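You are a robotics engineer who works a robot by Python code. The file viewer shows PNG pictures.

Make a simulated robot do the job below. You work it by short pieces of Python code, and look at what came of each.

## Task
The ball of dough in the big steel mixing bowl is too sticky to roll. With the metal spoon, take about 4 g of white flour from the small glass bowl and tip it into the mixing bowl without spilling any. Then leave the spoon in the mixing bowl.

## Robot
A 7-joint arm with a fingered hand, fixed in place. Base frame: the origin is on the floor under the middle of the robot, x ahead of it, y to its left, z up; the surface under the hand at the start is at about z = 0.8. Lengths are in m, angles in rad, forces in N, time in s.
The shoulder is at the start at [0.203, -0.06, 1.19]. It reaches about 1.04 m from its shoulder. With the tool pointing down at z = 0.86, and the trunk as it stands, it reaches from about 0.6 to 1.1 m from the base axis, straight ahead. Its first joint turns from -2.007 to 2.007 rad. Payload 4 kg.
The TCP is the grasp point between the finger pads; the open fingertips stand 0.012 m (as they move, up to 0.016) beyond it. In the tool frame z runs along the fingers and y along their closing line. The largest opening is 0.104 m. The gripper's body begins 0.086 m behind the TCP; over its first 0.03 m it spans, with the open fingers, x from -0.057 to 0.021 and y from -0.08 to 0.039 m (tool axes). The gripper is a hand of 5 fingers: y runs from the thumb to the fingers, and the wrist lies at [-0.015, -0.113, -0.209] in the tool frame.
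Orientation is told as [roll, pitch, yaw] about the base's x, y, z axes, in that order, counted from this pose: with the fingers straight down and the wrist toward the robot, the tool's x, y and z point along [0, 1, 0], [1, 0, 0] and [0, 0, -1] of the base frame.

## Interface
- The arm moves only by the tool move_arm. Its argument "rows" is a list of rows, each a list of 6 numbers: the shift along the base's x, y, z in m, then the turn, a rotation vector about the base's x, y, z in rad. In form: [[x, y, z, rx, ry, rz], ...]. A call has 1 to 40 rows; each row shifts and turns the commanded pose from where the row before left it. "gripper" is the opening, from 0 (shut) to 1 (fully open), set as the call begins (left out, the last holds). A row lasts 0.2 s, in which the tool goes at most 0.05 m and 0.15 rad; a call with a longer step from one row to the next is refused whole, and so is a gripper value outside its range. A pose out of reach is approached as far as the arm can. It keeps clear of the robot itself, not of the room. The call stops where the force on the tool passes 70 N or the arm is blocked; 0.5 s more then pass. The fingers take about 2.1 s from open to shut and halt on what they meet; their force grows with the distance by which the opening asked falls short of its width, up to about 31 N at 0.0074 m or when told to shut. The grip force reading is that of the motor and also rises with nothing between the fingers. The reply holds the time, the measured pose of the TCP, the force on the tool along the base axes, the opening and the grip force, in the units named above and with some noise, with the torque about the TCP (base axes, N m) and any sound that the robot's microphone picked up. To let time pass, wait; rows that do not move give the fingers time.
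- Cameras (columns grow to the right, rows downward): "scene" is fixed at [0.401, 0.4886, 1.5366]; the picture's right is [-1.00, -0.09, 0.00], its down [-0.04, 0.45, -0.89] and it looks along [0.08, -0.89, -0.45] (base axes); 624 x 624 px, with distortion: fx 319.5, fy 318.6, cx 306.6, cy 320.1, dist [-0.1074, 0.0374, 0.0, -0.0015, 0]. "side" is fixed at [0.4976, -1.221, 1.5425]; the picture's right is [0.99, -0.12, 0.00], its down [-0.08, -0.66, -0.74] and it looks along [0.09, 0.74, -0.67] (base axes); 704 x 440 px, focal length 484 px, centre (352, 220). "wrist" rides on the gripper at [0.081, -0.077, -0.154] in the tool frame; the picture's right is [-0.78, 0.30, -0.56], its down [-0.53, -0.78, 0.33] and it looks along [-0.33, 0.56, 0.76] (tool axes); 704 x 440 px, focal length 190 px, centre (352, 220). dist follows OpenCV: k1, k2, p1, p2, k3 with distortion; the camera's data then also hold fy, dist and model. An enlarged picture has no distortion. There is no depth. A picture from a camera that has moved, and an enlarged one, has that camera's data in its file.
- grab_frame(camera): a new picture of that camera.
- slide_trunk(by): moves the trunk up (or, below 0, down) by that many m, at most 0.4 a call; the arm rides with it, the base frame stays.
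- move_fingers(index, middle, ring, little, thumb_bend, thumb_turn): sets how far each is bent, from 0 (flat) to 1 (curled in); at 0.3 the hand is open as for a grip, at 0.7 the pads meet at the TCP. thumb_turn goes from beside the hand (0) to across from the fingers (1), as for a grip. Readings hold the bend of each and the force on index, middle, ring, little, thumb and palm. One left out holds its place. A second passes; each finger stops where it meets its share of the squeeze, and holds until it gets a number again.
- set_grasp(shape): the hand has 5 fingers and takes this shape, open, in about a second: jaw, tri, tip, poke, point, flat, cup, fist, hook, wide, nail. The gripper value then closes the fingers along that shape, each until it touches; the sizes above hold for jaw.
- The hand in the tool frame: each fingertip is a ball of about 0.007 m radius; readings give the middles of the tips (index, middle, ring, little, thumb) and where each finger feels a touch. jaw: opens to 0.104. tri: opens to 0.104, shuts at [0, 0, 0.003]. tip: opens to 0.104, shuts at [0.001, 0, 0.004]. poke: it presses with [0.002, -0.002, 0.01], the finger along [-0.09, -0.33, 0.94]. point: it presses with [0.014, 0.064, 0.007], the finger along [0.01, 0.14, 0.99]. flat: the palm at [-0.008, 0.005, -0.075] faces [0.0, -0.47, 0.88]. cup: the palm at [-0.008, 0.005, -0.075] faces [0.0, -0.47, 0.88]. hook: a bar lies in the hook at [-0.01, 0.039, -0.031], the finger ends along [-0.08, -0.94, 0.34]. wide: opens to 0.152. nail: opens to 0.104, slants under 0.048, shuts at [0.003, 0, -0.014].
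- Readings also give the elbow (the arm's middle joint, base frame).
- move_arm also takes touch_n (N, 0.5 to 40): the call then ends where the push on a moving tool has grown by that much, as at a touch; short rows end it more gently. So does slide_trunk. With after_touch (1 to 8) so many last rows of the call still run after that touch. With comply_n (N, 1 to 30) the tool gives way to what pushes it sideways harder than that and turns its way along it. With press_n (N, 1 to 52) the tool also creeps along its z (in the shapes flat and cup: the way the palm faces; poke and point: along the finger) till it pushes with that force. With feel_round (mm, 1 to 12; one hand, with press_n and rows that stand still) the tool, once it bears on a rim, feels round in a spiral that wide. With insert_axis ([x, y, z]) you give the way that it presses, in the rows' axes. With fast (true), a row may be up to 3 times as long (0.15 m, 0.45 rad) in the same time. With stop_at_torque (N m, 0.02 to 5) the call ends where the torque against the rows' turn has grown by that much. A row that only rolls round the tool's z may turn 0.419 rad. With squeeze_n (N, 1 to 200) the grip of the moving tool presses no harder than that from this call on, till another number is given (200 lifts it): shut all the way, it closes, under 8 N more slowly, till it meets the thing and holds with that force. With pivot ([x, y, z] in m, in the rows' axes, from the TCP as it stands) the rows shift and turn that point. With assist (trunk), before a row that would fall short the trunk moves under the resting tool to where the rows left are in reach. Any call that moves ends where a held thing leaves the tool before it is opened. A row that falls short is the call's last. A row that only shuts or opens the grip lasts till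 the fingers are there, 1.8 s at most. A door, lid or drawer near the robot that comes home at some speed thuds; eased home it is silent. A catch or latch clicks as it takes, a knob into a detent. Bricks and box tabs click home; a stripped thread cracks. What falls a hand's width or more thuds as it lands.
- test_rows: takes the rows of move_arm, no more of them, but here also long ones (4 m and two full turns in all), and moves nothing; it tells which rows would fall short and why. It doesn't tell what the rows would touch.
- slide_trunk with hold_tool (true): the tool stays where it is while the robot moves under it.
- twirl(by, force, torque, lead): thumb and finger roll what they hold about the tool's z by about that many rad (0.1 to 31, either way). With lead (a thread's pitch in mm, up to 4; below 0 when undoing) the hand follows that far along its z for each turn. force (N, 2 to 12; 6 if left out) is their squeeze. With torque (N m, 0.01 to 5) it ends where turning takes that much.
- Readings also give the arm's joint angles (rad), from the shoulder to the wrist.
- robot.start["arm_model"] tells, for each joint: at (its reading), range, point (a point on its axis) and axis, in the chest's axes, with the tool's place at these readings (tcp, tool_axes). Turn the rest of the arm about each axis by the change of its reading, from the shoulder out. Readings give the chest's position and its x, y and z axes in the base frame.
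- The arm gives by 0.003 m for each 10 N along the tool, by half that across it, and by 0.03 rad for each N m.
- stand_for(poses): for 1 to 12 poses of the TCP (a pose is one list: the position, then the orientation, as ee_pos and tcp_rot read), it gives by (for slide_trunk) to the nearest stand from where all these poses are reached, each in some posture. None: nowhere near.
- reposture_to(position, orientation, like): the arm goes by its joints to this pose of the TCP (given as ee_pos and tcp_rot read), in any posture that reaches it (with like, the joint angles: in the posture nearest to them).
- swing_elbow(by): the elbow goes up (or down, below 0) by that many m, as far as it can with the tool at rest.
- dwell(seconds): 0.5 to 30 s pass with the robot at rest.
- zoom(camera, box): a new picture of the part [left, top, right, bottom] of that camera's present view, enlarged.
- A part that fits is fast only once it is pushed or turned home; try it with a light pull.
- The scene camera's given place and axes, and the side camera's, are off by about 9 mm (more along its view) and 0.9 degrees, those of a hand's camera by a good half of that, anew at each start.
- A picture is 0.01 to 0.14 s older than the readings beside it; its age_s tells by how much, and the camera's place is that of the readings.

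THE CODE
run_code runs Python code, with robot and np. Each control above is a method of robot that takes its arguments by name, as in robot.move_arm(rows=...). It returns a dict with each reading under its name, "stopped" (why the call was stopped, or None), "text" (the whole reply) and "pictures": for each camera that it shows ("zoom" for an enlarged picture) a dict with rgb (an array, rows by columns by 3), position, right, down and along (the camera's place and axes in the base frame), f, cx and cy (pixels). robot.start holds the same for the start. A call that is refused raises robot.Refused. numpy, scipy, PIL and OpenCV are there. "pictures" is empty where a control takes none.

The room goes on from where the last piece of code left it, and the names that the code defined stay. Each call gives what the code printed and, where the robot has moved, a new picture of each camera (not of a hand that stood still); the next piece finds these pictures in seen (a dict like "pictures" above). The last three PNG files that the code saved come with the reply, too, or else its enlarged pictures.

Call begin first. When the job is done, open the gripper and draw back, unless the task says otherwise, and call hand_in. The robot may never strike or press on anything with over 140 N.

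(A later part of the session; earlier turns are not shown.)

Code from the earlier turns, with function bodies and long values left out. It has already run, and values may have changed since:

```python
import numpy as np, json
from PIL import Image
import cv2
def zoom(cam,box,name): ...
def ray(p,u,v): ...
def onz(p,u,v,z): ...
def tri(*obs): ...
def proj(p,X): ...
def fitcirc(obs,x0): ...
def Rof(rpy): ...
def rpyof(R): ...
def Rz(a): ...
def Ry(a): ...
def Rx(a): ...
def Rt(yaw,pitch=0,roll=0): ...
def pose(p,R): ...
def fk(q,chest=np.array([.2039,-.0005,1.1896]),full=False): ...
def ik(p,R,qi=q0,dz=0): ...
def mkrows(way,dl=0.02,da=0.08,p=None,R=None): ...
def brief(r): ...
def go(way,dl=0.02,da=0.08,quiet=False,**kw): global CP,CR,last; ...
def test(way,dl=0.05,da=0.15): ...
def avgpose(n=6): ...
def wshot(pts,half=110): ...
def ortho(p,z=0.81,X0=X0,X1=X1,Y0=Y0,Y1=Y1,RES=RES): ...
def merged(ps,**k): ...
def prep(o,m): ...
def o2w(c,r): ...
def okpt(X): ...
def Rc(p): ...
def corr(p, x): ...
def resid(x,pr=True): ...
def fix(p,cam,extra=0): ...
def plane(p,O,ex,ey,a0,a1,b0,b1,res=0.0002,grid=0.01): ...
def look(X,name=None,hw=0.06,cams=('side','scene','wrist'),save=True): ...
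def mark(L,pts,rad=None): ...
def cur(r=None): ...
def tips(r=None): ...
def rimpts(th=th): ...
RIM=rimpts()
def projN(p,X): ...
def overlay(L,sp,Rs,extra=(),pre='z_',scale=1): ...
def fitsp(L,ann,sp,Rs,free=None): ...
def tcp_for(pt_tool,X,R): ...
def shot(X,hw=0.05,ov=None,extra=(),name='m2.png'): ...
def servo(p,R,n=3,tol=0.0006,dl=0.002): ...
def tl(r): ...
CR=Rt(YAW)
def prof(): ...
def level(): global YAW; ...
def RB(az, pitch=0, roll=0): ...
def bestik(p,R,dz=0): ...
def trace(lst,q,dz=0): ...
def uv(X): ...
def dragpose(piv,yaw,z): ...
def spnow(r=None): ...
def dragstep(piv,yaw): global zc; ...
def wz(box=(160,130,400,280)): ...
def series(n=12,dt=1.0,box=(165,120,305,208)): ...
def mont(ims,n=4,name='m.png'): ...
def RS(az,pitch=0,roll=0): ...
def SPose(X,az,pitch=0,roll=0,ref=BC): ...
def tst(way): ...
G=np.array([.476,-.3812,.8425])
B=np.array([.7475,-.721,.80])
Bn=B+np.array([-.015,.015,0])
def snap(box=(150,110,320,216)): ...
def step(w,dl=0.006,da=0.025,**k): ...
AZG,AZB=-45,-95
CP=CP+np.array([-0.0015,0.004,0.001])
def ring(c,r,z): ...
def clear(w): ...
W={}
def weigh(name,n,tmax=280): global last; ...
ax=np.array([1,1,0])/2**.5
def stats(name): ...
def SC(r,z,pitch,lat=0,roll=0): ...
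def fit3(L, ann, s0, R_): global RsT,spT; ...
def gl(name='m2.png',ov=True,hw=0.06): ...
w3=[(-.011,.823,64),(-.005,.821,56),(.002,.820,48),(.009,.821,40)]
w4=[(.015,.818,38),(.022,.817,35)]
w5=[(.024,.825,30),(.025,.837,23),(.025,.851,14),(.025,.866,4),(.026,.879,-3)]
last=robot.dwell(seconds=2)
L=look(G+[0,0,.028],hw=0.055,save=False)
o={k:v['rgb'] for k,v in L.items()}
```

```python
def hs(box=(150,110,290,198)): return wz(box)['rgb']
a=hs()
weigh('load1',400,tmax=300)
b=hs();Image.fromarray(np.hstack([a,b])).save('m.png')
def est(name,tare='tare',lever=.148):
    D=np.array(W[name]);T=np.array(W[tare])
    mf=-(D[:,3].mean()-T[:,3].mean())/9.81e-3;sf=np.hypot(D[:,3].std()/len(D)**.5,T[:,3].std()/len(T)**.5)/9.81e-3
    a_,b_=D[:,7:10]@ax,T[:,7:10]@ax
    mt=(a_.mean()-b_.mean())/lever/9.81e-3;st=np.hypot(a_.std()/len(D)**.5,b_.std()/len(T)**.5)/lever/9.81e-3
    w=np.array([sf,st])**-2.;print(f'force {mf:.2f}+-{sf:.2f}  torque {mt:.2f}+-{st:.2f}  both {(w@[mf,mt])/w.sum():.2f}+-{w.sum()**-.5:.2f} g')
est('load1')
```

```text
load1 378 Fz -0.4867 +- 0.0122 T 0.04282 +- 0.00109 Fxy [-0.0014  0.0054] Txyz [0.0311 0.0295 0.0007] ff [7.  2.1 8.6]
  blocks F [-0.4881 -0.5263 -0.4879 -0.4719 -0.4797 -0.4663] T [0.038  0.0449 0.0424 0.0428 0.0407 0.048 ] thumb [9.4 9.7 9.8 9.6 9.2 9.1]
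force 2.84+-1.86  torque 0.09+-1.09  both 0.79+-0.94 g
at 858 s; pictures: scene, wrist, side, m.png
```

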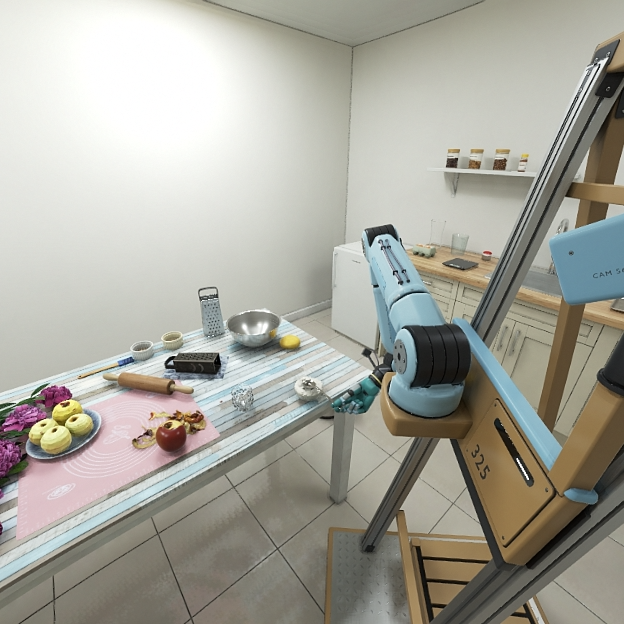

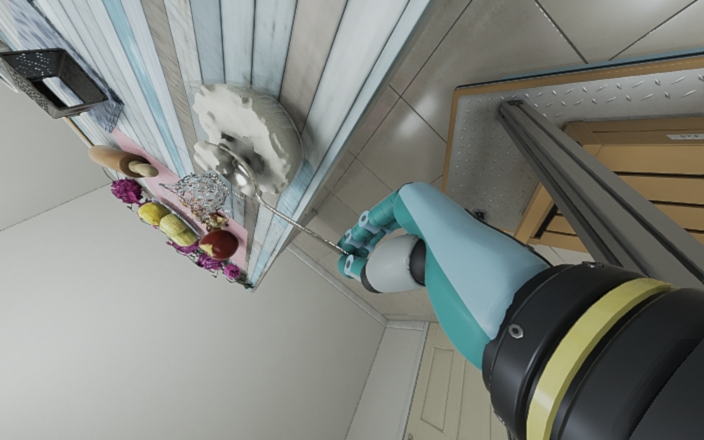

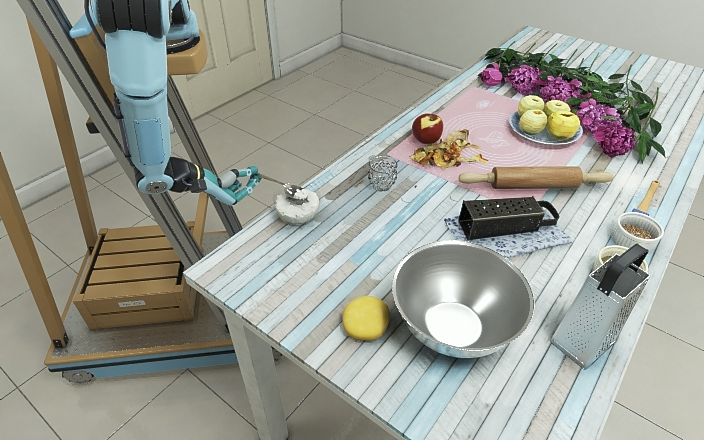

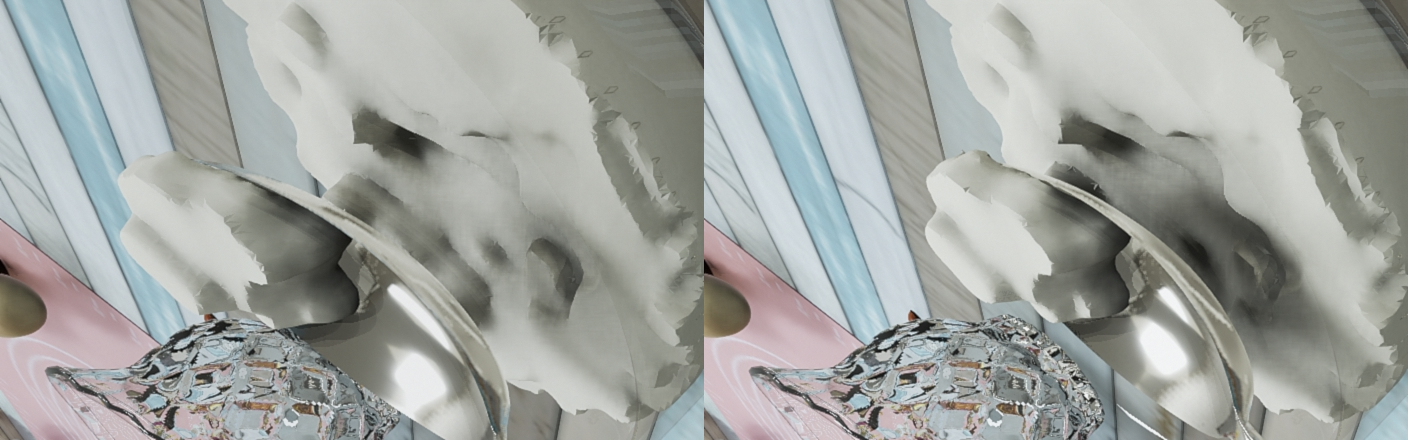

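```python
step((CP+[0,0,0.016],CR),dl=0.0015)
last=robot.dwell(seconds=2);tl(last)
L=look(G+[-.025,.025,.035],hw=0.07)
```

```text
860.7 err [-3.  3. -2.] q [1.381, 1.143, -0.222, 2.332, 1.347, 1.059, -0.703] ff [7.0, 2.2, 8.7] None
862.7 z 0.8675 F [0.1, -0.09, -0.42] ff [6.9, 2.1, 8.7] ['touch: [[0.0079, -0.0001, 0.0034], [-0.0087, -0.0022, 0.0014], -, -, [-0.0019, -0.0023, 0.002]]'] [ 0.0055  0.0038  0.0023  0.004  -0.0048  0.0015] None
at 863 s; pictures: scene, wrist, side, z_side.png, z_scene.png, z_wrist.png
```

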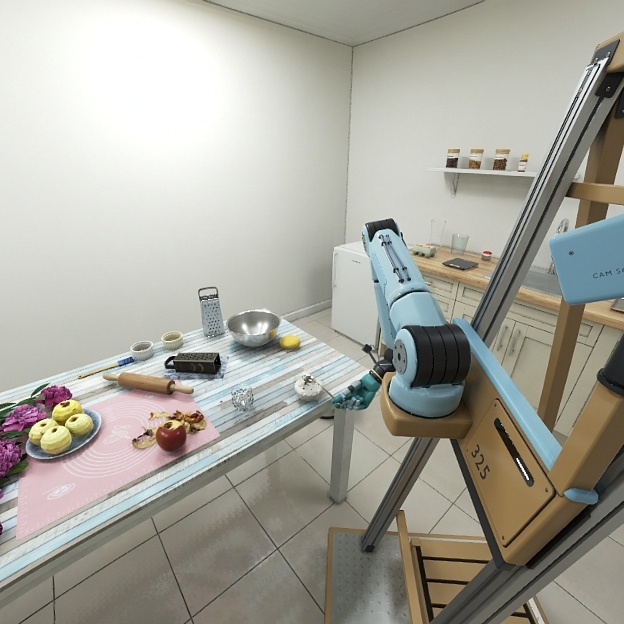

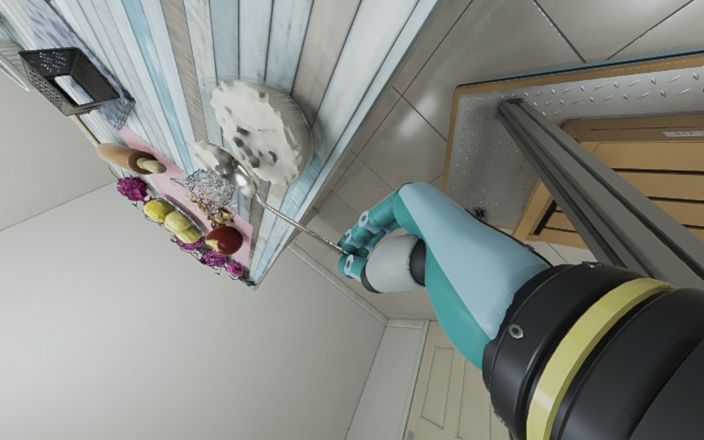

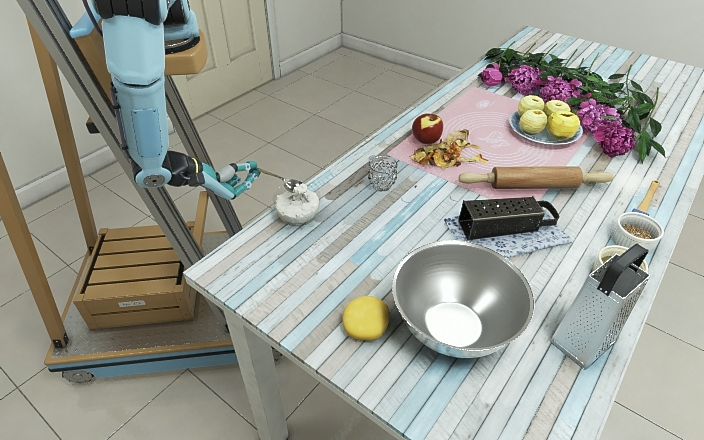

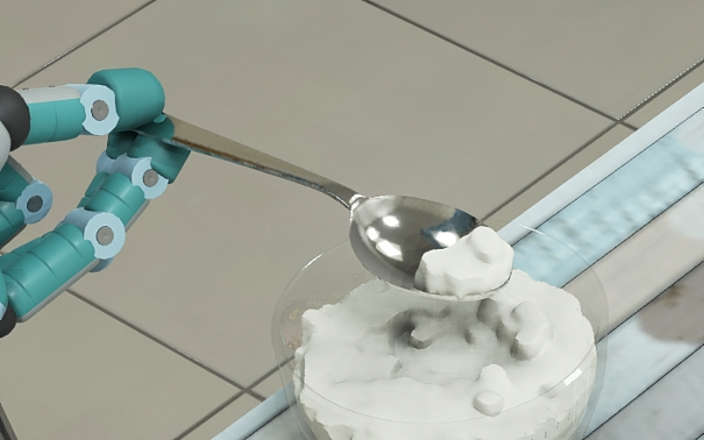

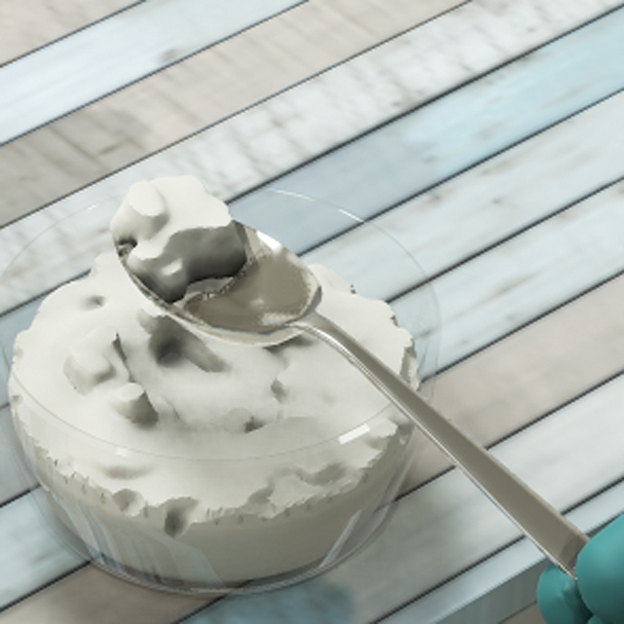

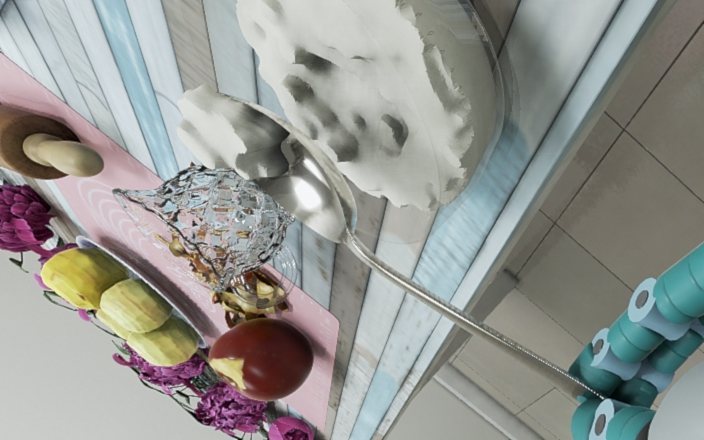

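```python
ann={'side':dict(neck=(355,201),rim=[(385,195),(420,197),(455,208),(349,225),(362,260),(390,282),(430,294),(470,297),(505,284)],han=[(200,126),(280,160),(200,152),(280,178)]),
'scene':dict(neck=(314,312),rim=[(250,225),(290,250),(318,280),(122,262),(150,297),(195,322),(240,333),(280,326)],han=[(420,396),(520,477),(410,415),(510,507)])}
s0,R_=spnow()
t_,R_=fit3(L,ann,s0,R_)
o=overlay(L,t_,R_,pre=None)
Image.fromarray(np.hstack([np.vstack([o['side'],o['wrist']]),cv2.resize(o['scene'],(880,880))])).save('m2.png')
LF=look(t_+R_@[.02,0,.014],hw=0.028,save=False)
ims=[]
for k in ('side','scene','wrist'):
    im=np.ascontiguousarray(LF[k]['rgb']).copy();print(k,im.shape,((t_-LF[k]['position'])@LF[k]['along'])/LF[k]['f']*1e3)
    for u,v in projN(LF[k],t_+RIM@R_.T)[::4]: cv2.circle(im,(int(u),int(v)),1,(255,0,0),-1)
    ims.append(im)
Image.fromarray(np.hstack([np.vstack([ims[0],ims[2]]),np.vstack([ims[1],np.zeros((256,624,3),'u1')])])).save('m.png')
```

```text
rms 0.75 dx [-0.0024 -0.0007  0.002 ] az,pitch,roll [-43.8   3.6  -3.6] tip tool [0.1587 0.0264 0.0214] tip r,lat,z [0.0229 0.0065 0.8768]
side (440, 704, 3) 0.13816193563399184
scene (624, 624, 3) 0.23822649291976167
wrist (440, 704, 3) 0.13378771610907436
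at 863 s; pictures: m2.png, m.png
```

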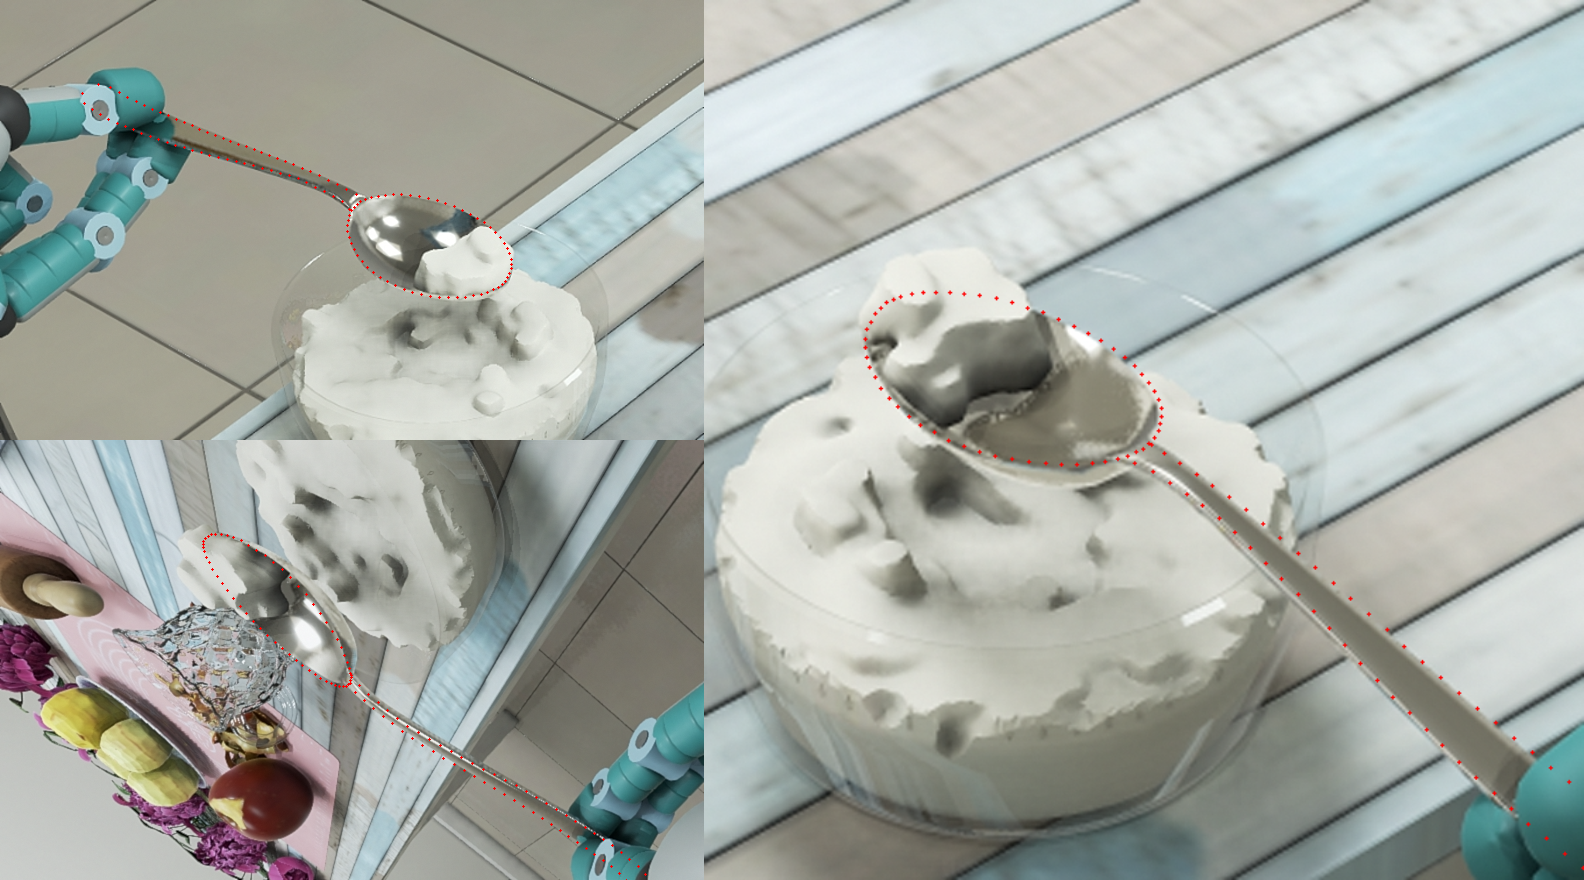

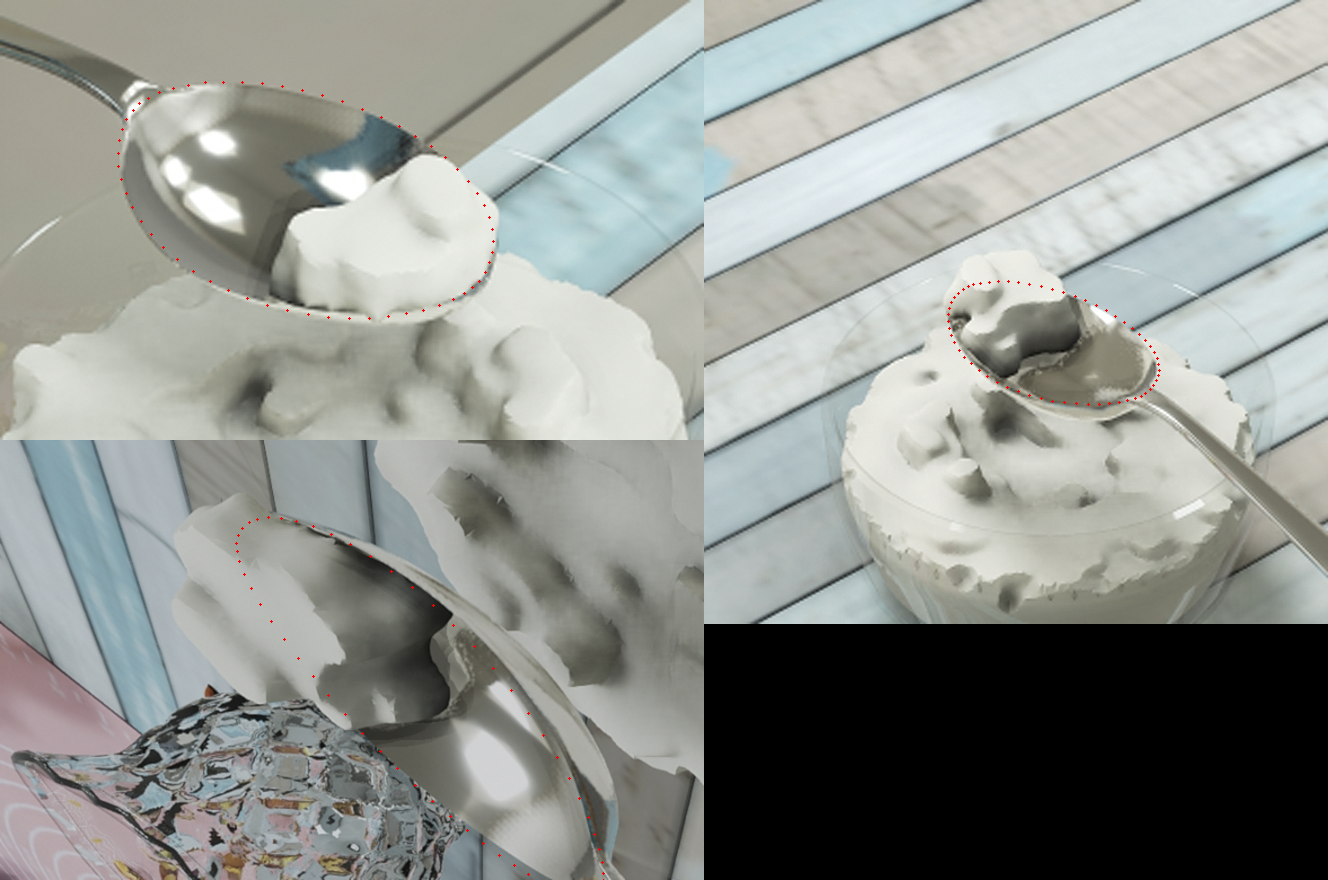

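```python
def inner(s,y):
    t=(s-.0305)/.0305;w=0.0198*np.clip(1-t*t,1e-6,1)**0.56
    # radial fraction of the egg-shaped rim
    k=np.sqrt(t*t+(np.abs(y)/0.0198)**(1/.56))
    return k,0.0016+(0.0108+0.0012*t+0.0016*t*t)*np.clip(k,0,1)**2.2
gs,gy,gz=np.meshgrid(np.arange(-.004,.062,.0005),np.arange(-.022,.022,.0005),np.arange(0,.036,.0005),indexing='ij')
VX=np.c_[gs.ravel(),gy.ravel(),gz.ravel()];kk,zi=inner(VX[:,0],VX[:,1]);ok0=(kk<1.03)&(VX[:,2]>zi)
print('level capacity ml',((kk<1)&(VX[:,2]>zi)&(VX[:,2]<.0126)).sum()*.125e-3)
def hull(LF,polys,t_,R_):
    ok=ok0.copy();idx=np.where(ok)[0];P=t_+VX[idx]@R_.T;keep=np.ones(len(idx),bool)
    for k,pl in polys.items():
        m=np.zeros(LF[k]['rgb'].shape[:2],'u1');cv2.fillPoly(m,[np.array(pl,np.int32)],1)
        U=projN(LF[k],P).astype(int);U[:,0]=U[:,0].clip(0,m.shape[1]-1);U[:,1]=U[:,1].clip(0,m.shape[0]-1);keep&=m[U[:,1],U[:,0]]>0
    V=VX[idx[keep]];print('hull ml',len(V)*.125e-3,'centroid',V.mean(0),'min',V.min(0),'max',V.max(0));return V
polys={'side':[(274,298),(274,270),(287,228),(305,209),(350,200),(380,180),(397,172),(405,160),(425,154),(445,160),(470,185),(490,200),(498,220),(495,250),(490,285),(465,315),(425,335),(375,340),(300,330)],
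'scene':[(x-704,y) for x,y in [(950,308),(950,290),(962,265),(975,254),(990,254),(1005,250),(1028,253),(1040,270),(1060,280),(1065,293),(1078,297),(1082,320),(1072,342),(1050,352),(1022,358),(1010,375),(995,385),(965,362),(952,335)]],
'wrist':[(x,y-440) for x,y in [(237,492),(200,508),(175,535),(177,555),(192,570),(175,600),(176,625),(205,660),(238,690),(265,703),(300,700),(330,728),(380,728),(420,722),(448,712),(447,685),(430,655),(435,628),(452,612),(470,585),(400,530),(330,505),(275,495),(255,495)]]}
V=hull(LF,polys,t_,R_)
for k in (('side','scene'),('side','wrist'),('scene','wrist')): hull(LF,{a:polys[a] for a in k},t_,R_)
```

```text
level capacity ml 10.4405
hull ml 9.308875 centroid [0.0144 0.0009 0.0142] min [-0.0005 -0.017   0.003 ] max [0.0305 0.018  0.0275]
hull ml 9.894625 centroid [0.0146 0.0003 0.0143] min [-0.0005 -0.018   0.003 ] max [0.0305 0.018  0.029 ]
hull ml 10.550125 centroid [0.0144 0.0019 0.015 ] min [-0.0005 -0.017   0.003 ] max [0.031  0.0185 0.03  ]
hull ml 10.971625 centroid [0.0158 0.001  0.015 ] min [-0.0005 -0.0175  0.003 ] max [0.034  0.018  0.0285]
at 863 s; pictures: none, as the robot has not moved
```

```python
a=hs()
weigh('load2',800,tmax=560)
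b=hs();Image.fromarray(np.hstack([a,b])).save('m.png')
est('load2');tl(last)
```

```text
load2 746 Fz -0.4835 +- 0.0081 T 0.04391 +- 0.00074 Fxy [-0.0075 -0.0044] Txyz [0.0337 0.0284 0.0001] ff [ 7.6  3.3 10.5]
  blocks F [-0.4506 -0.4787 -0.5247 -0.4852 -0.4665 -0.4999] T [0.042  0.0429 0.0432 0.0457 0.0445 0.0447] thumb [ 9.3  9.2  9.3 10.1 10.5 10. ]
force 2.52+-1.61  torque 0.85+-0.94  both 1.27+-0.81 g
1243.2 z 0.8675 F [-0.09, -0.31, -0.58] ff [7.6, 3.3, 10.5] ['touch: [[0.009, -0.0012, 0.0035], [-0.0082, -0.0022, 0.0013], -, -, [0.0005, -0.0031, 0.0023]]'] [ 0.0038  0.0029  0.0027  0.0033 -0.0051  0.0018] None
at 1243 s; pictures: scene, wrist, side, m.png
```

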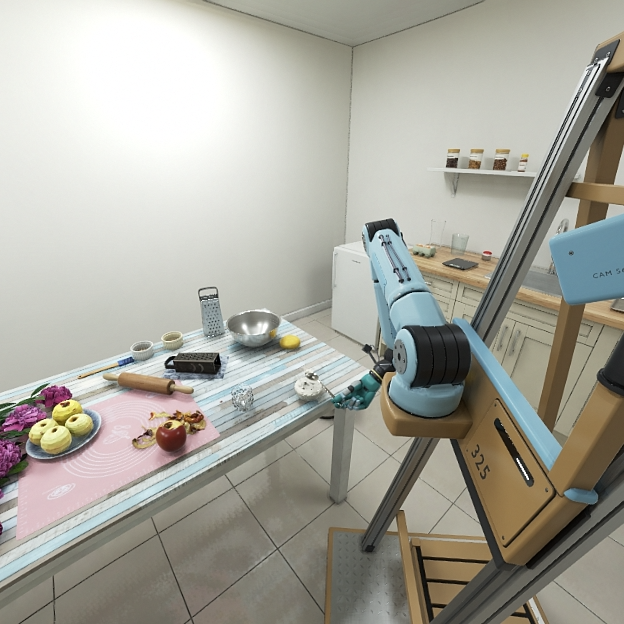

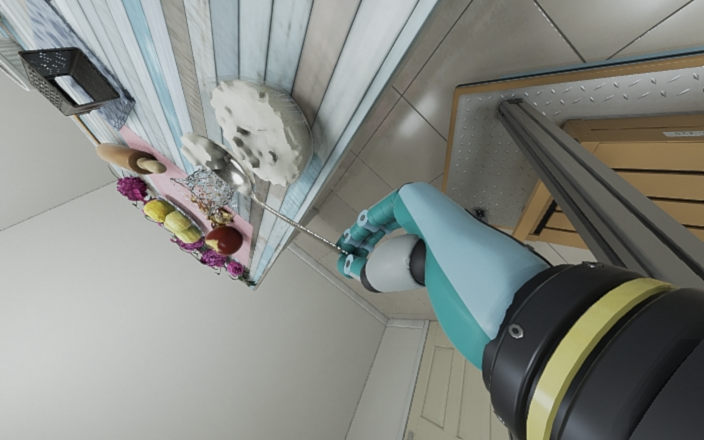

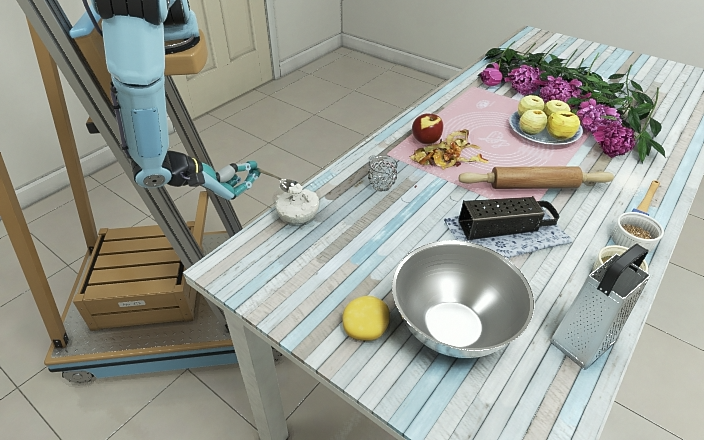

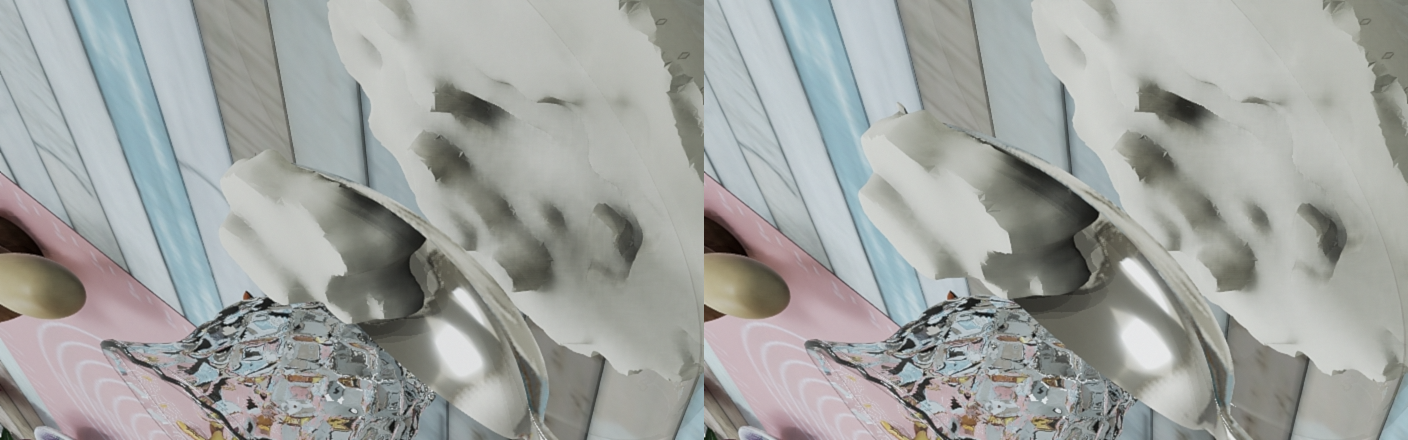

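```python
L=look(G+[-.025,.025,.035],hw=0.07,save=False)
o=overlay(L,*spnow())
```

```text
at 1243 s; pictures: z_side.png, z_scene.png, z_wrist.png
```

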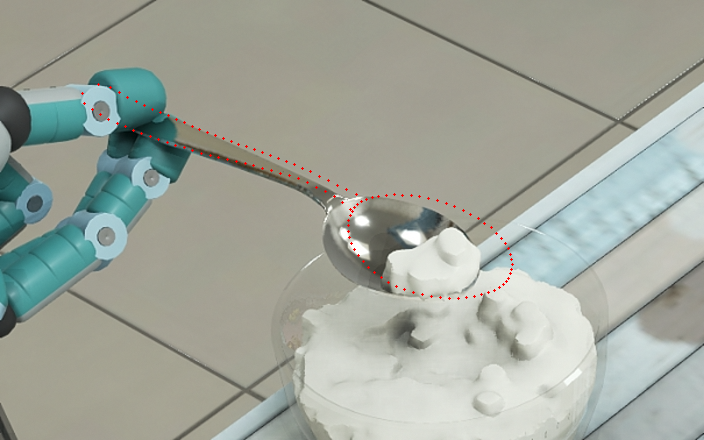

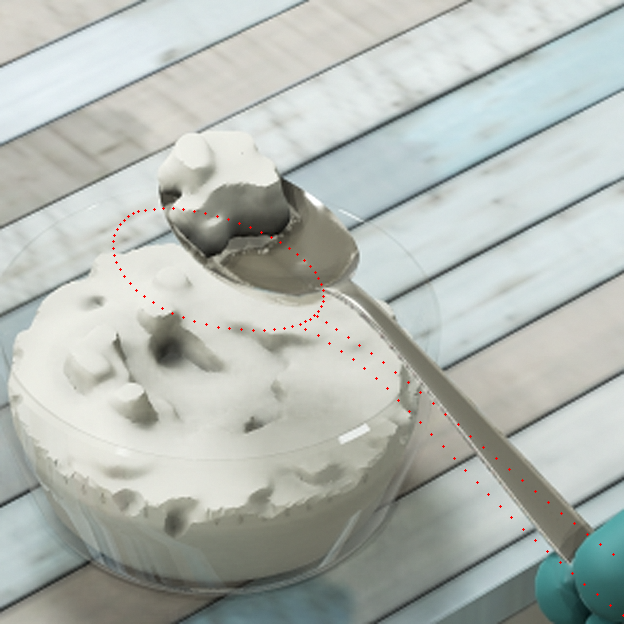

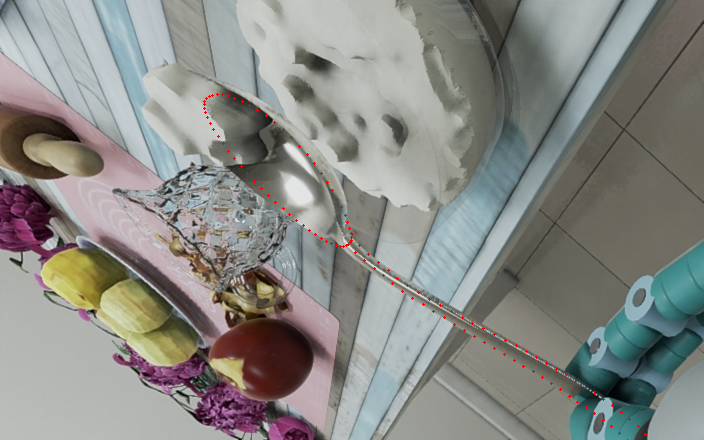

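```python
ann={'side':dict(neck=(333,201),rim=[(365,195),(400,199),(435,211),(323,228),(335,260),(362,283),(400,294),(440,296),(472,283)],han=[(200,127),(280,168),(200,153),(280,184)]),
'scene':dict(neck=(345,282),rim=[(290,180),(330,210),(355,245),(165,212),(190,252),(230,281),(275,295),(312,292)],han=[(440,380),(530,472),(428,393),(515,495)])}
s0,R_=spnow()
t_,R_=fit3(L,ann,s0,R_@Rz(np.radians(-6)))
PT=-7
up=[SPose(G+[0,0,.05],AZG-4,-3),SPose(G+[0,0,.08],AZG-3,PT),SPose(G+[0,0,.135],AZG-3,PT)]
AZB=-98
def sm(t): return t*t*(3-2*t)
carry=[SPose((G+[0,0,.135])*(1-t)+(Bn+[0,0,.19])*t,AZG-3+(AZB-AZG+3)*t,PT) for t in sm(np.linspace(0,1,41)[1:])]
tipway=[SPose(Bn+[0,0,z],AZB,pt) for z,pt in ((.172,0),(.152,8),(.125,20),(.10,32),(.08,45),(.066,58),(.058,70),(.056,78))]
for w in up+carry[4::5]+tipway: print(w[0].round(3),clear(w))
print(tst(up+carry[4::5]+tipway))
```

```text
rms 0.77 dx [-0.0015 -0.0002  0.0013] az,pitch,roll [-49.2   0.4  -4. ] tip tool [0.1614 0.0175 0.0068] tip r,lat,z [ 0.0221 -0.0082  0.8854]
[ 0.389 -0.284  0.868] {'hs': 389, 'hg': 51, 'ho': 230, 'hz': np.float64(0.811), 'han_s': 346, 'bowl_s': 285, 'han_g': 34, 'bowl_g': 42}
[ 0.388 -0.287  0.889] {'hs': 397, 'hg': 45, 'ho': 227, 'hz': np.float64(0.829), 'han_s': 346, 'bowl_s': 286, 'han_g': 57, 'bowl_g': 66}
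[ 0.388 -0.287  0.944] {'hs': 406, 'hg': 72, 'ho': 232, 'hz': np.float64(0.884), 'han_s': 353, 'bowl_s': 296, 'han_g': 109, 'bowl_g': 117}
[ 0.403 -0.298  0.945] {'hs': 389, 'hg': 63, 'ho': 219, 'hz': np.float64(0.885), 'han_s': 336, 'bowl_s': 280, 'han_g': 103, 'bowl_g': 114}
[ 0.442 -0.327  0.946] {'hs': 345, 'hg': 48, 'ho': 188, 'hz': np.float64(0.886), 'han_s': 291, 'bowl_s': 236, 'han_g': 92, 'bowl_g': 111}
[ 0.498 -0.37   0.948] {'hs': 280, 'hg': 33, 'ho': 153, 'hz': np.float64(0.888), 'han_s': 227, 'bowl_s': 177, 'han_g': 92, 'bowl_g': 130}
[ 0.565 -0.422  0.951] {'hs': 201, 'hg': 34, 'ho': 126, 'hz': np.float64(0.891), 'han_s': 158, 'bowl_s': 117, 'han_g': 98, 'bowl_g': 176}
[ 0.632 -0.476  0.953] {'hs': 123, 'hg': 44, 'ho': 129, 'hz': np.float64(0.893), 'han_s': 101, 'bowl_s': 78, 'han_g': 149, 'bowl_g': 238}
[ 0.691 -0.527  0.955] {'hs': 60, 'hg': 89, 'ho': 131, 'hz': np.float64(0.895), 'han_s': 80, 'bowl_s': 79, 'han_g': 216, 'bowl_g': 299}
[ 0.732 -0.564  0.956] {'hs': 27, 'hg': 136, 'ho': 116, 'hz': np.float64(0.896), 'han_s': 65, 'bowl_s': 101, 'han_g': 268, 'bowl_g': 343}
[ 0.748 -0.579  0.957] {'hs': 20, 'hg': 155, 'ho': 112, 'hz': np.float64(0.897), 'han_s': 61, 'bowl_s': 111, 'han_g': 289, 'bowl_g': 360}
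[ 0.749 -0.576  0.955] {'hs': 18, 'hg': 151, 'ho': 113, 'hz': np.float64(0.9), 'han_s': 58, 'bowl_s': 99, 'han_g': 288, 'bowl_g': 355}
[ 0.749 -0.574  0.953] {'hs': 15, 'hg': 149, 'ho': 114, 'hz': np.float64(0.906), 'han_s': 54, 'bowl_s': 87, 'han_g': 288, 'bowl_g': 350}
[ 0.748 -0.578  0.954] {'hs': 16, 'hg': 153, 'ho': 115, 'hz': np.float64(0.909), 'han_s': 49, 'bowl_s': 75, 'han_g': 291, 'bowl_g': 345}
[ 0.747 -0.586  0.955] {'hs': 17, 'hg': 162, 'ho': 115, 'hz': np.float64(0.907), 'han_s': 46, 'bowl_s': 68, 'han_g': 297, 'bowl_g': 343}
[ 0.745 -0.602  0.961] {'hs': 16, 'hg': 180, 'ho': 108, 'hz': np.float64(0.912), 'han_s': 50, 'bowl_s': 55, 'han_g': 309, 'bowl_g': 342}
[ 0.742 -0.622  0.968] {'hs': 21, 'hg': 203, 'ho': 91, 'hz': np.float64(0.922), 'han_s': 59, 'bowl_s': 37, 'han_g': 323, 'bowl_g': 343}
[ 0.739 -0.645  0.976] {'hs': 32, 'hg': 224, 'ho': 78, 'hz': np.float64(0.929), 'han_s': 71, 'bowl_s': 26, 'han_g': 339, 'bowl_g': 345}
[ 0.736 -0.662  0.981] {'hs': 42, 'hg': 237, 'ho': 73, 'hz': np.float64(0.918), 'han_s': 75, 'bowl_s': 23, 'han_g': 349, 'bowl_g': 345}
every row is in reach
at 1243 s; pictures: scene, wrist, side
```

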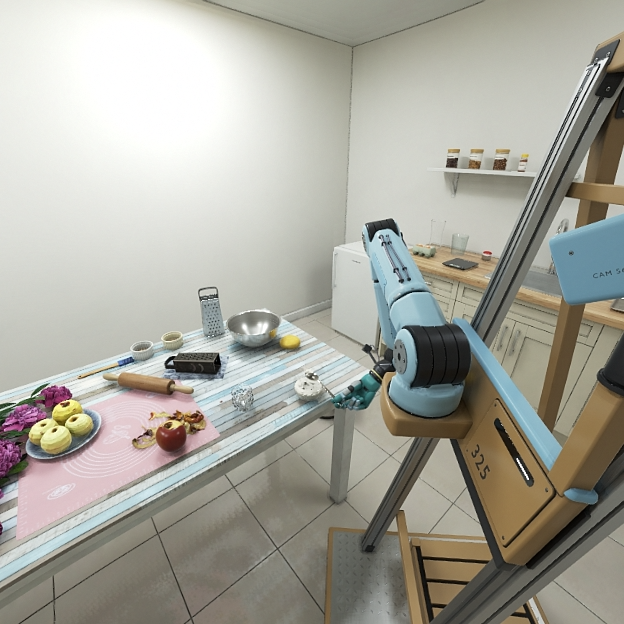

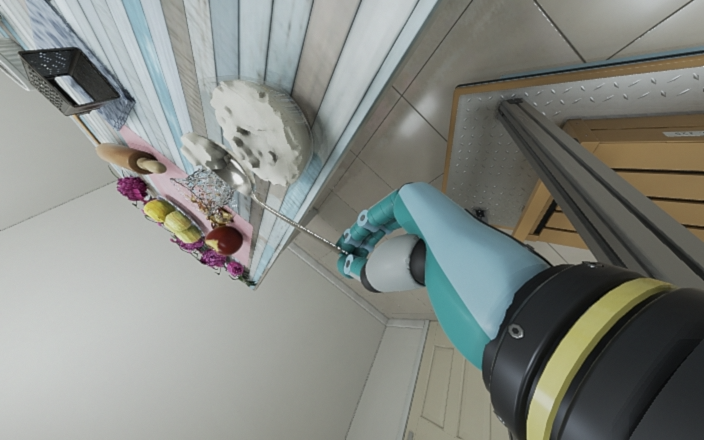

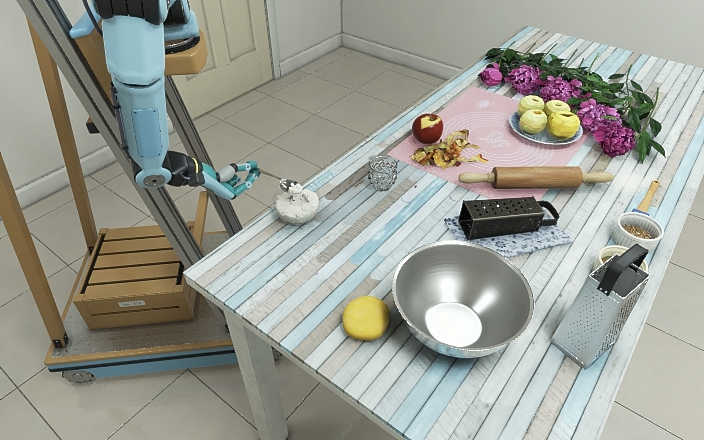

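```python
carry=[SPose((G+[0,0,.137])*(1-t)+(Bn+[0,0,.196])*t,AZG-3+(AZB-AZG+3)*t,PT) for t in sm(np.linspace(0,1,41)[1:])]
tipway=[SPose(Bn+[0,0,z+.005],AZB,pt) for z,pt in ((.172,0),(.152,8),(.125,20),(.10,32),(.08,45),(.066,58),(.058,70),(.056,78))]
BX=(150,105,290,193)
ims=[hs(BX)]
r=step(up[:2],dl=0.002,da=0.012)
r=step(up[2],dl=0.003,da=0.012);ims.append(hs(BX))
if not r['stopped'] and r['finger forces'][4]>7:
    r=step(carry,dl=0.03,da=0.08);ims.append(hs(BX))
last=robot.dwell(seconds=1);tl(last);ims.append(hs(BX))
mont(ims,2)
```

```text
1247.4 err [-3.  5. -1.] q [1.384, 1.063, -0.206, 2.402, 1.426, 1.025, -0.85] ff [7.6, 3.1, 10.2] None
1251.7 err [-3.  4. -1.] q [1.351, 0.906, -0.257, 2.471, 1.346, 1.056, -0.75] ff [7.7, 3.1, 10.2] None
1260.0 err [-3.  4. -2.] q [0.916, 0.956, 0.044, 1.789, 2.47, 0.567, -0.157] ff [7.6, 3.2, 10.6] None
1261.1 z 0.961 F [0.1, -0.05, -0.42] ff [7.5, 3.3, 10.4] ['touch: [[0.0087, -0.0017, 0.0032], [-0.0077, -0.0019, 0.002], -, -, [0.0003, -0.0028, 0.0032]]'] [ 0.004   0.003   0.0027  0.0033 -0.0051  0.0018] None
at 1261 s; pictures: scene, wrist, side, m.png
```

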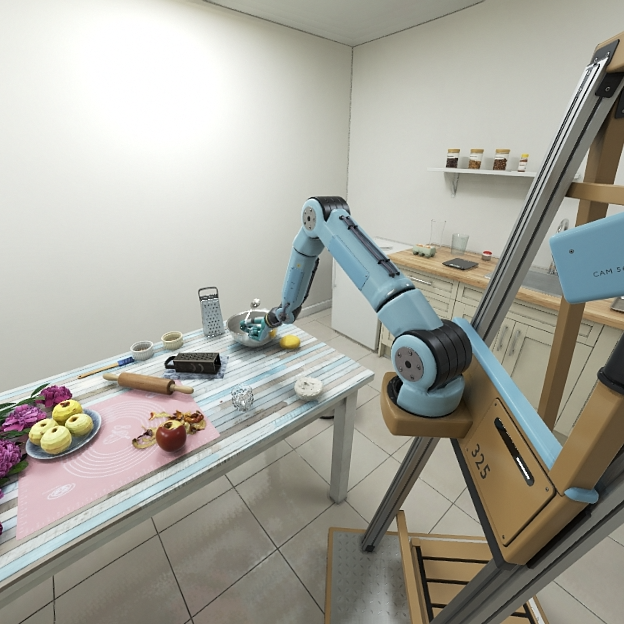

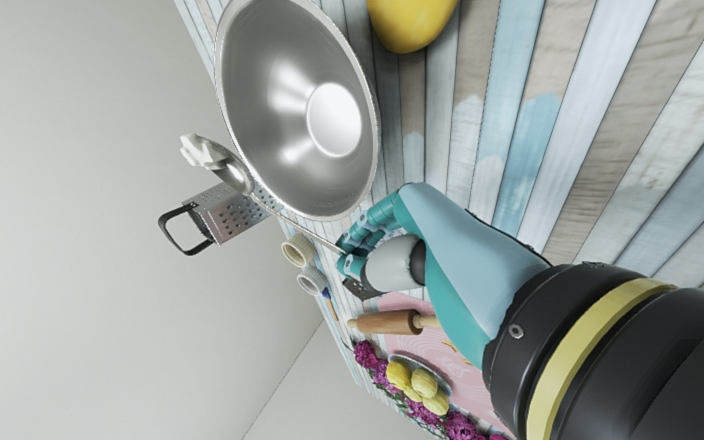

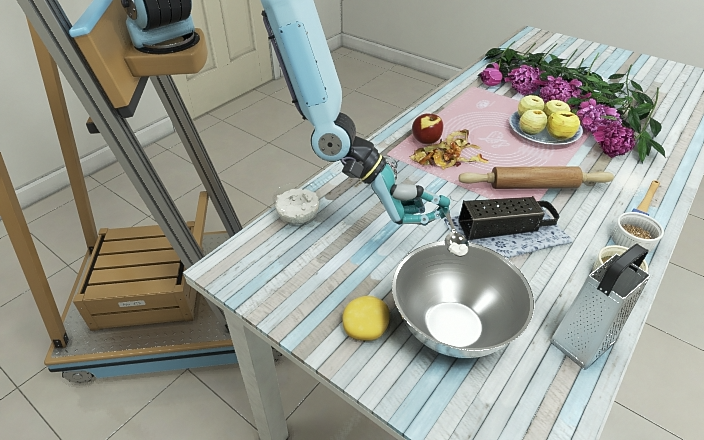

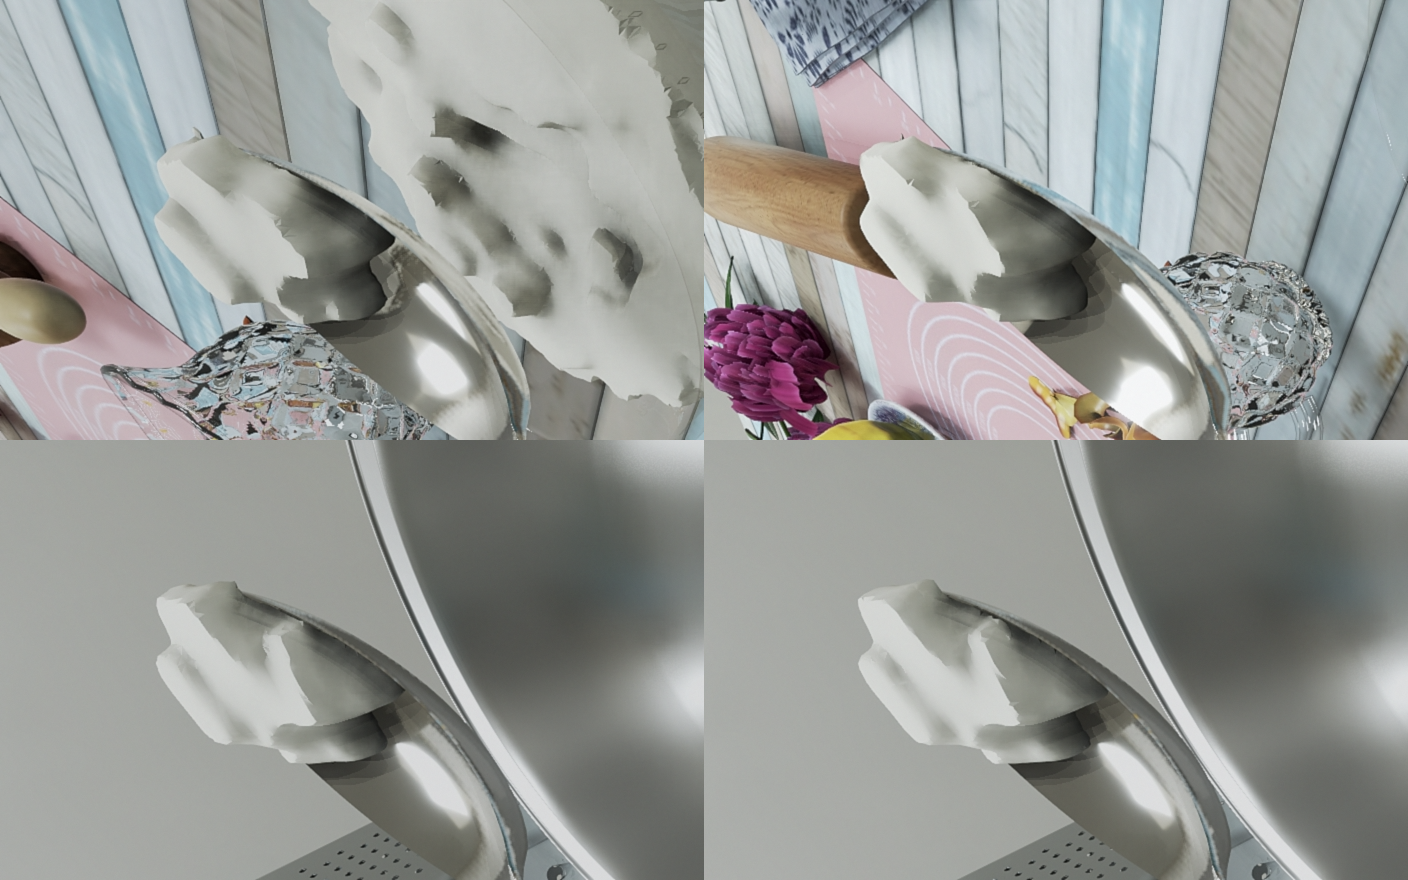

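```python
ims=[]
for w in tipway:
    r=step(w,dl=0.004,da=0.025);ims.append(cv2.resize(wz((120,70,340,207))['rgb'],(352,220),interpolation=cv2.INTER_AREA))
    if r['stopped']:break
mont(ims)
last=robot.dwell(seconds=2);tl(last)
L=shot(B+[0,0,.045],hw=0.09)
```

```text
1262.6 err [-3.  2. -3.] q [1.004, 0.963, 0.143, 1.766, 2.32, 0.499, -0.003] ff [7.6, 3.2, 10.4] None
1264.3 err [-3.  4. -3.] q [1.143, 0.993, 0.311, 1.733, 2.094, 0.398, 0.197] ff [7.6, 3.3, 10.4] None
1266.5 err [-3.  7. -3.] q [1.265, 1.044, 0.452, 1.665, 1.58, 0.356, 0.747] ff [7.6, 3.2, 10.3] None
1268.8 err [-2.  5. -3.] q [1.213, 1.054, 0.333, 1.562, 1.304, 0.571, 1.22] ff [7.4, 3.4, 10.3] None
1271.3 err [-2.  4. -4.] q [1.197, 1.096, 0.262, 1.428, 1.18, 0.803, 1.532] ff [7.1, 3.6, 10.4] None
1273.7 err [-3.  4. -2.] q [1.203, 1.169, 0.229, 1.255, 1.114, 1.028, 1.805] ff [6.7, 3.7, 10.2] None
1276.0 err [-3.  5. -3.] q [1.22, 1.265, 0.225, 1.059, 1.091, 1.227, 2.037] ff [6.3, 3.8, 10.0] None
1277.9 err [-1.  4. -3.] q [1.227, 1.346, 0.232, 0.897, 1.093, 1.353, 2.199] ff [6.0, 3.9, 9.8] None
1280.2 z 0.9836 F [0.27, -0.06, -0.39] ff [6.0, 4.0, 9.8] ['touch: [[0.0088, -0.0011, 0.0035], [-0.0072, -0.0027, 0.0018], -, -, [0.0002, -0.0034, 0.0021]]'] [ 0.004   0.003   0.0027  0.0033 -0.0051  0.0018] None
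at 1280 s; pictures: scene, wrist, side, m.png, m2.png
```

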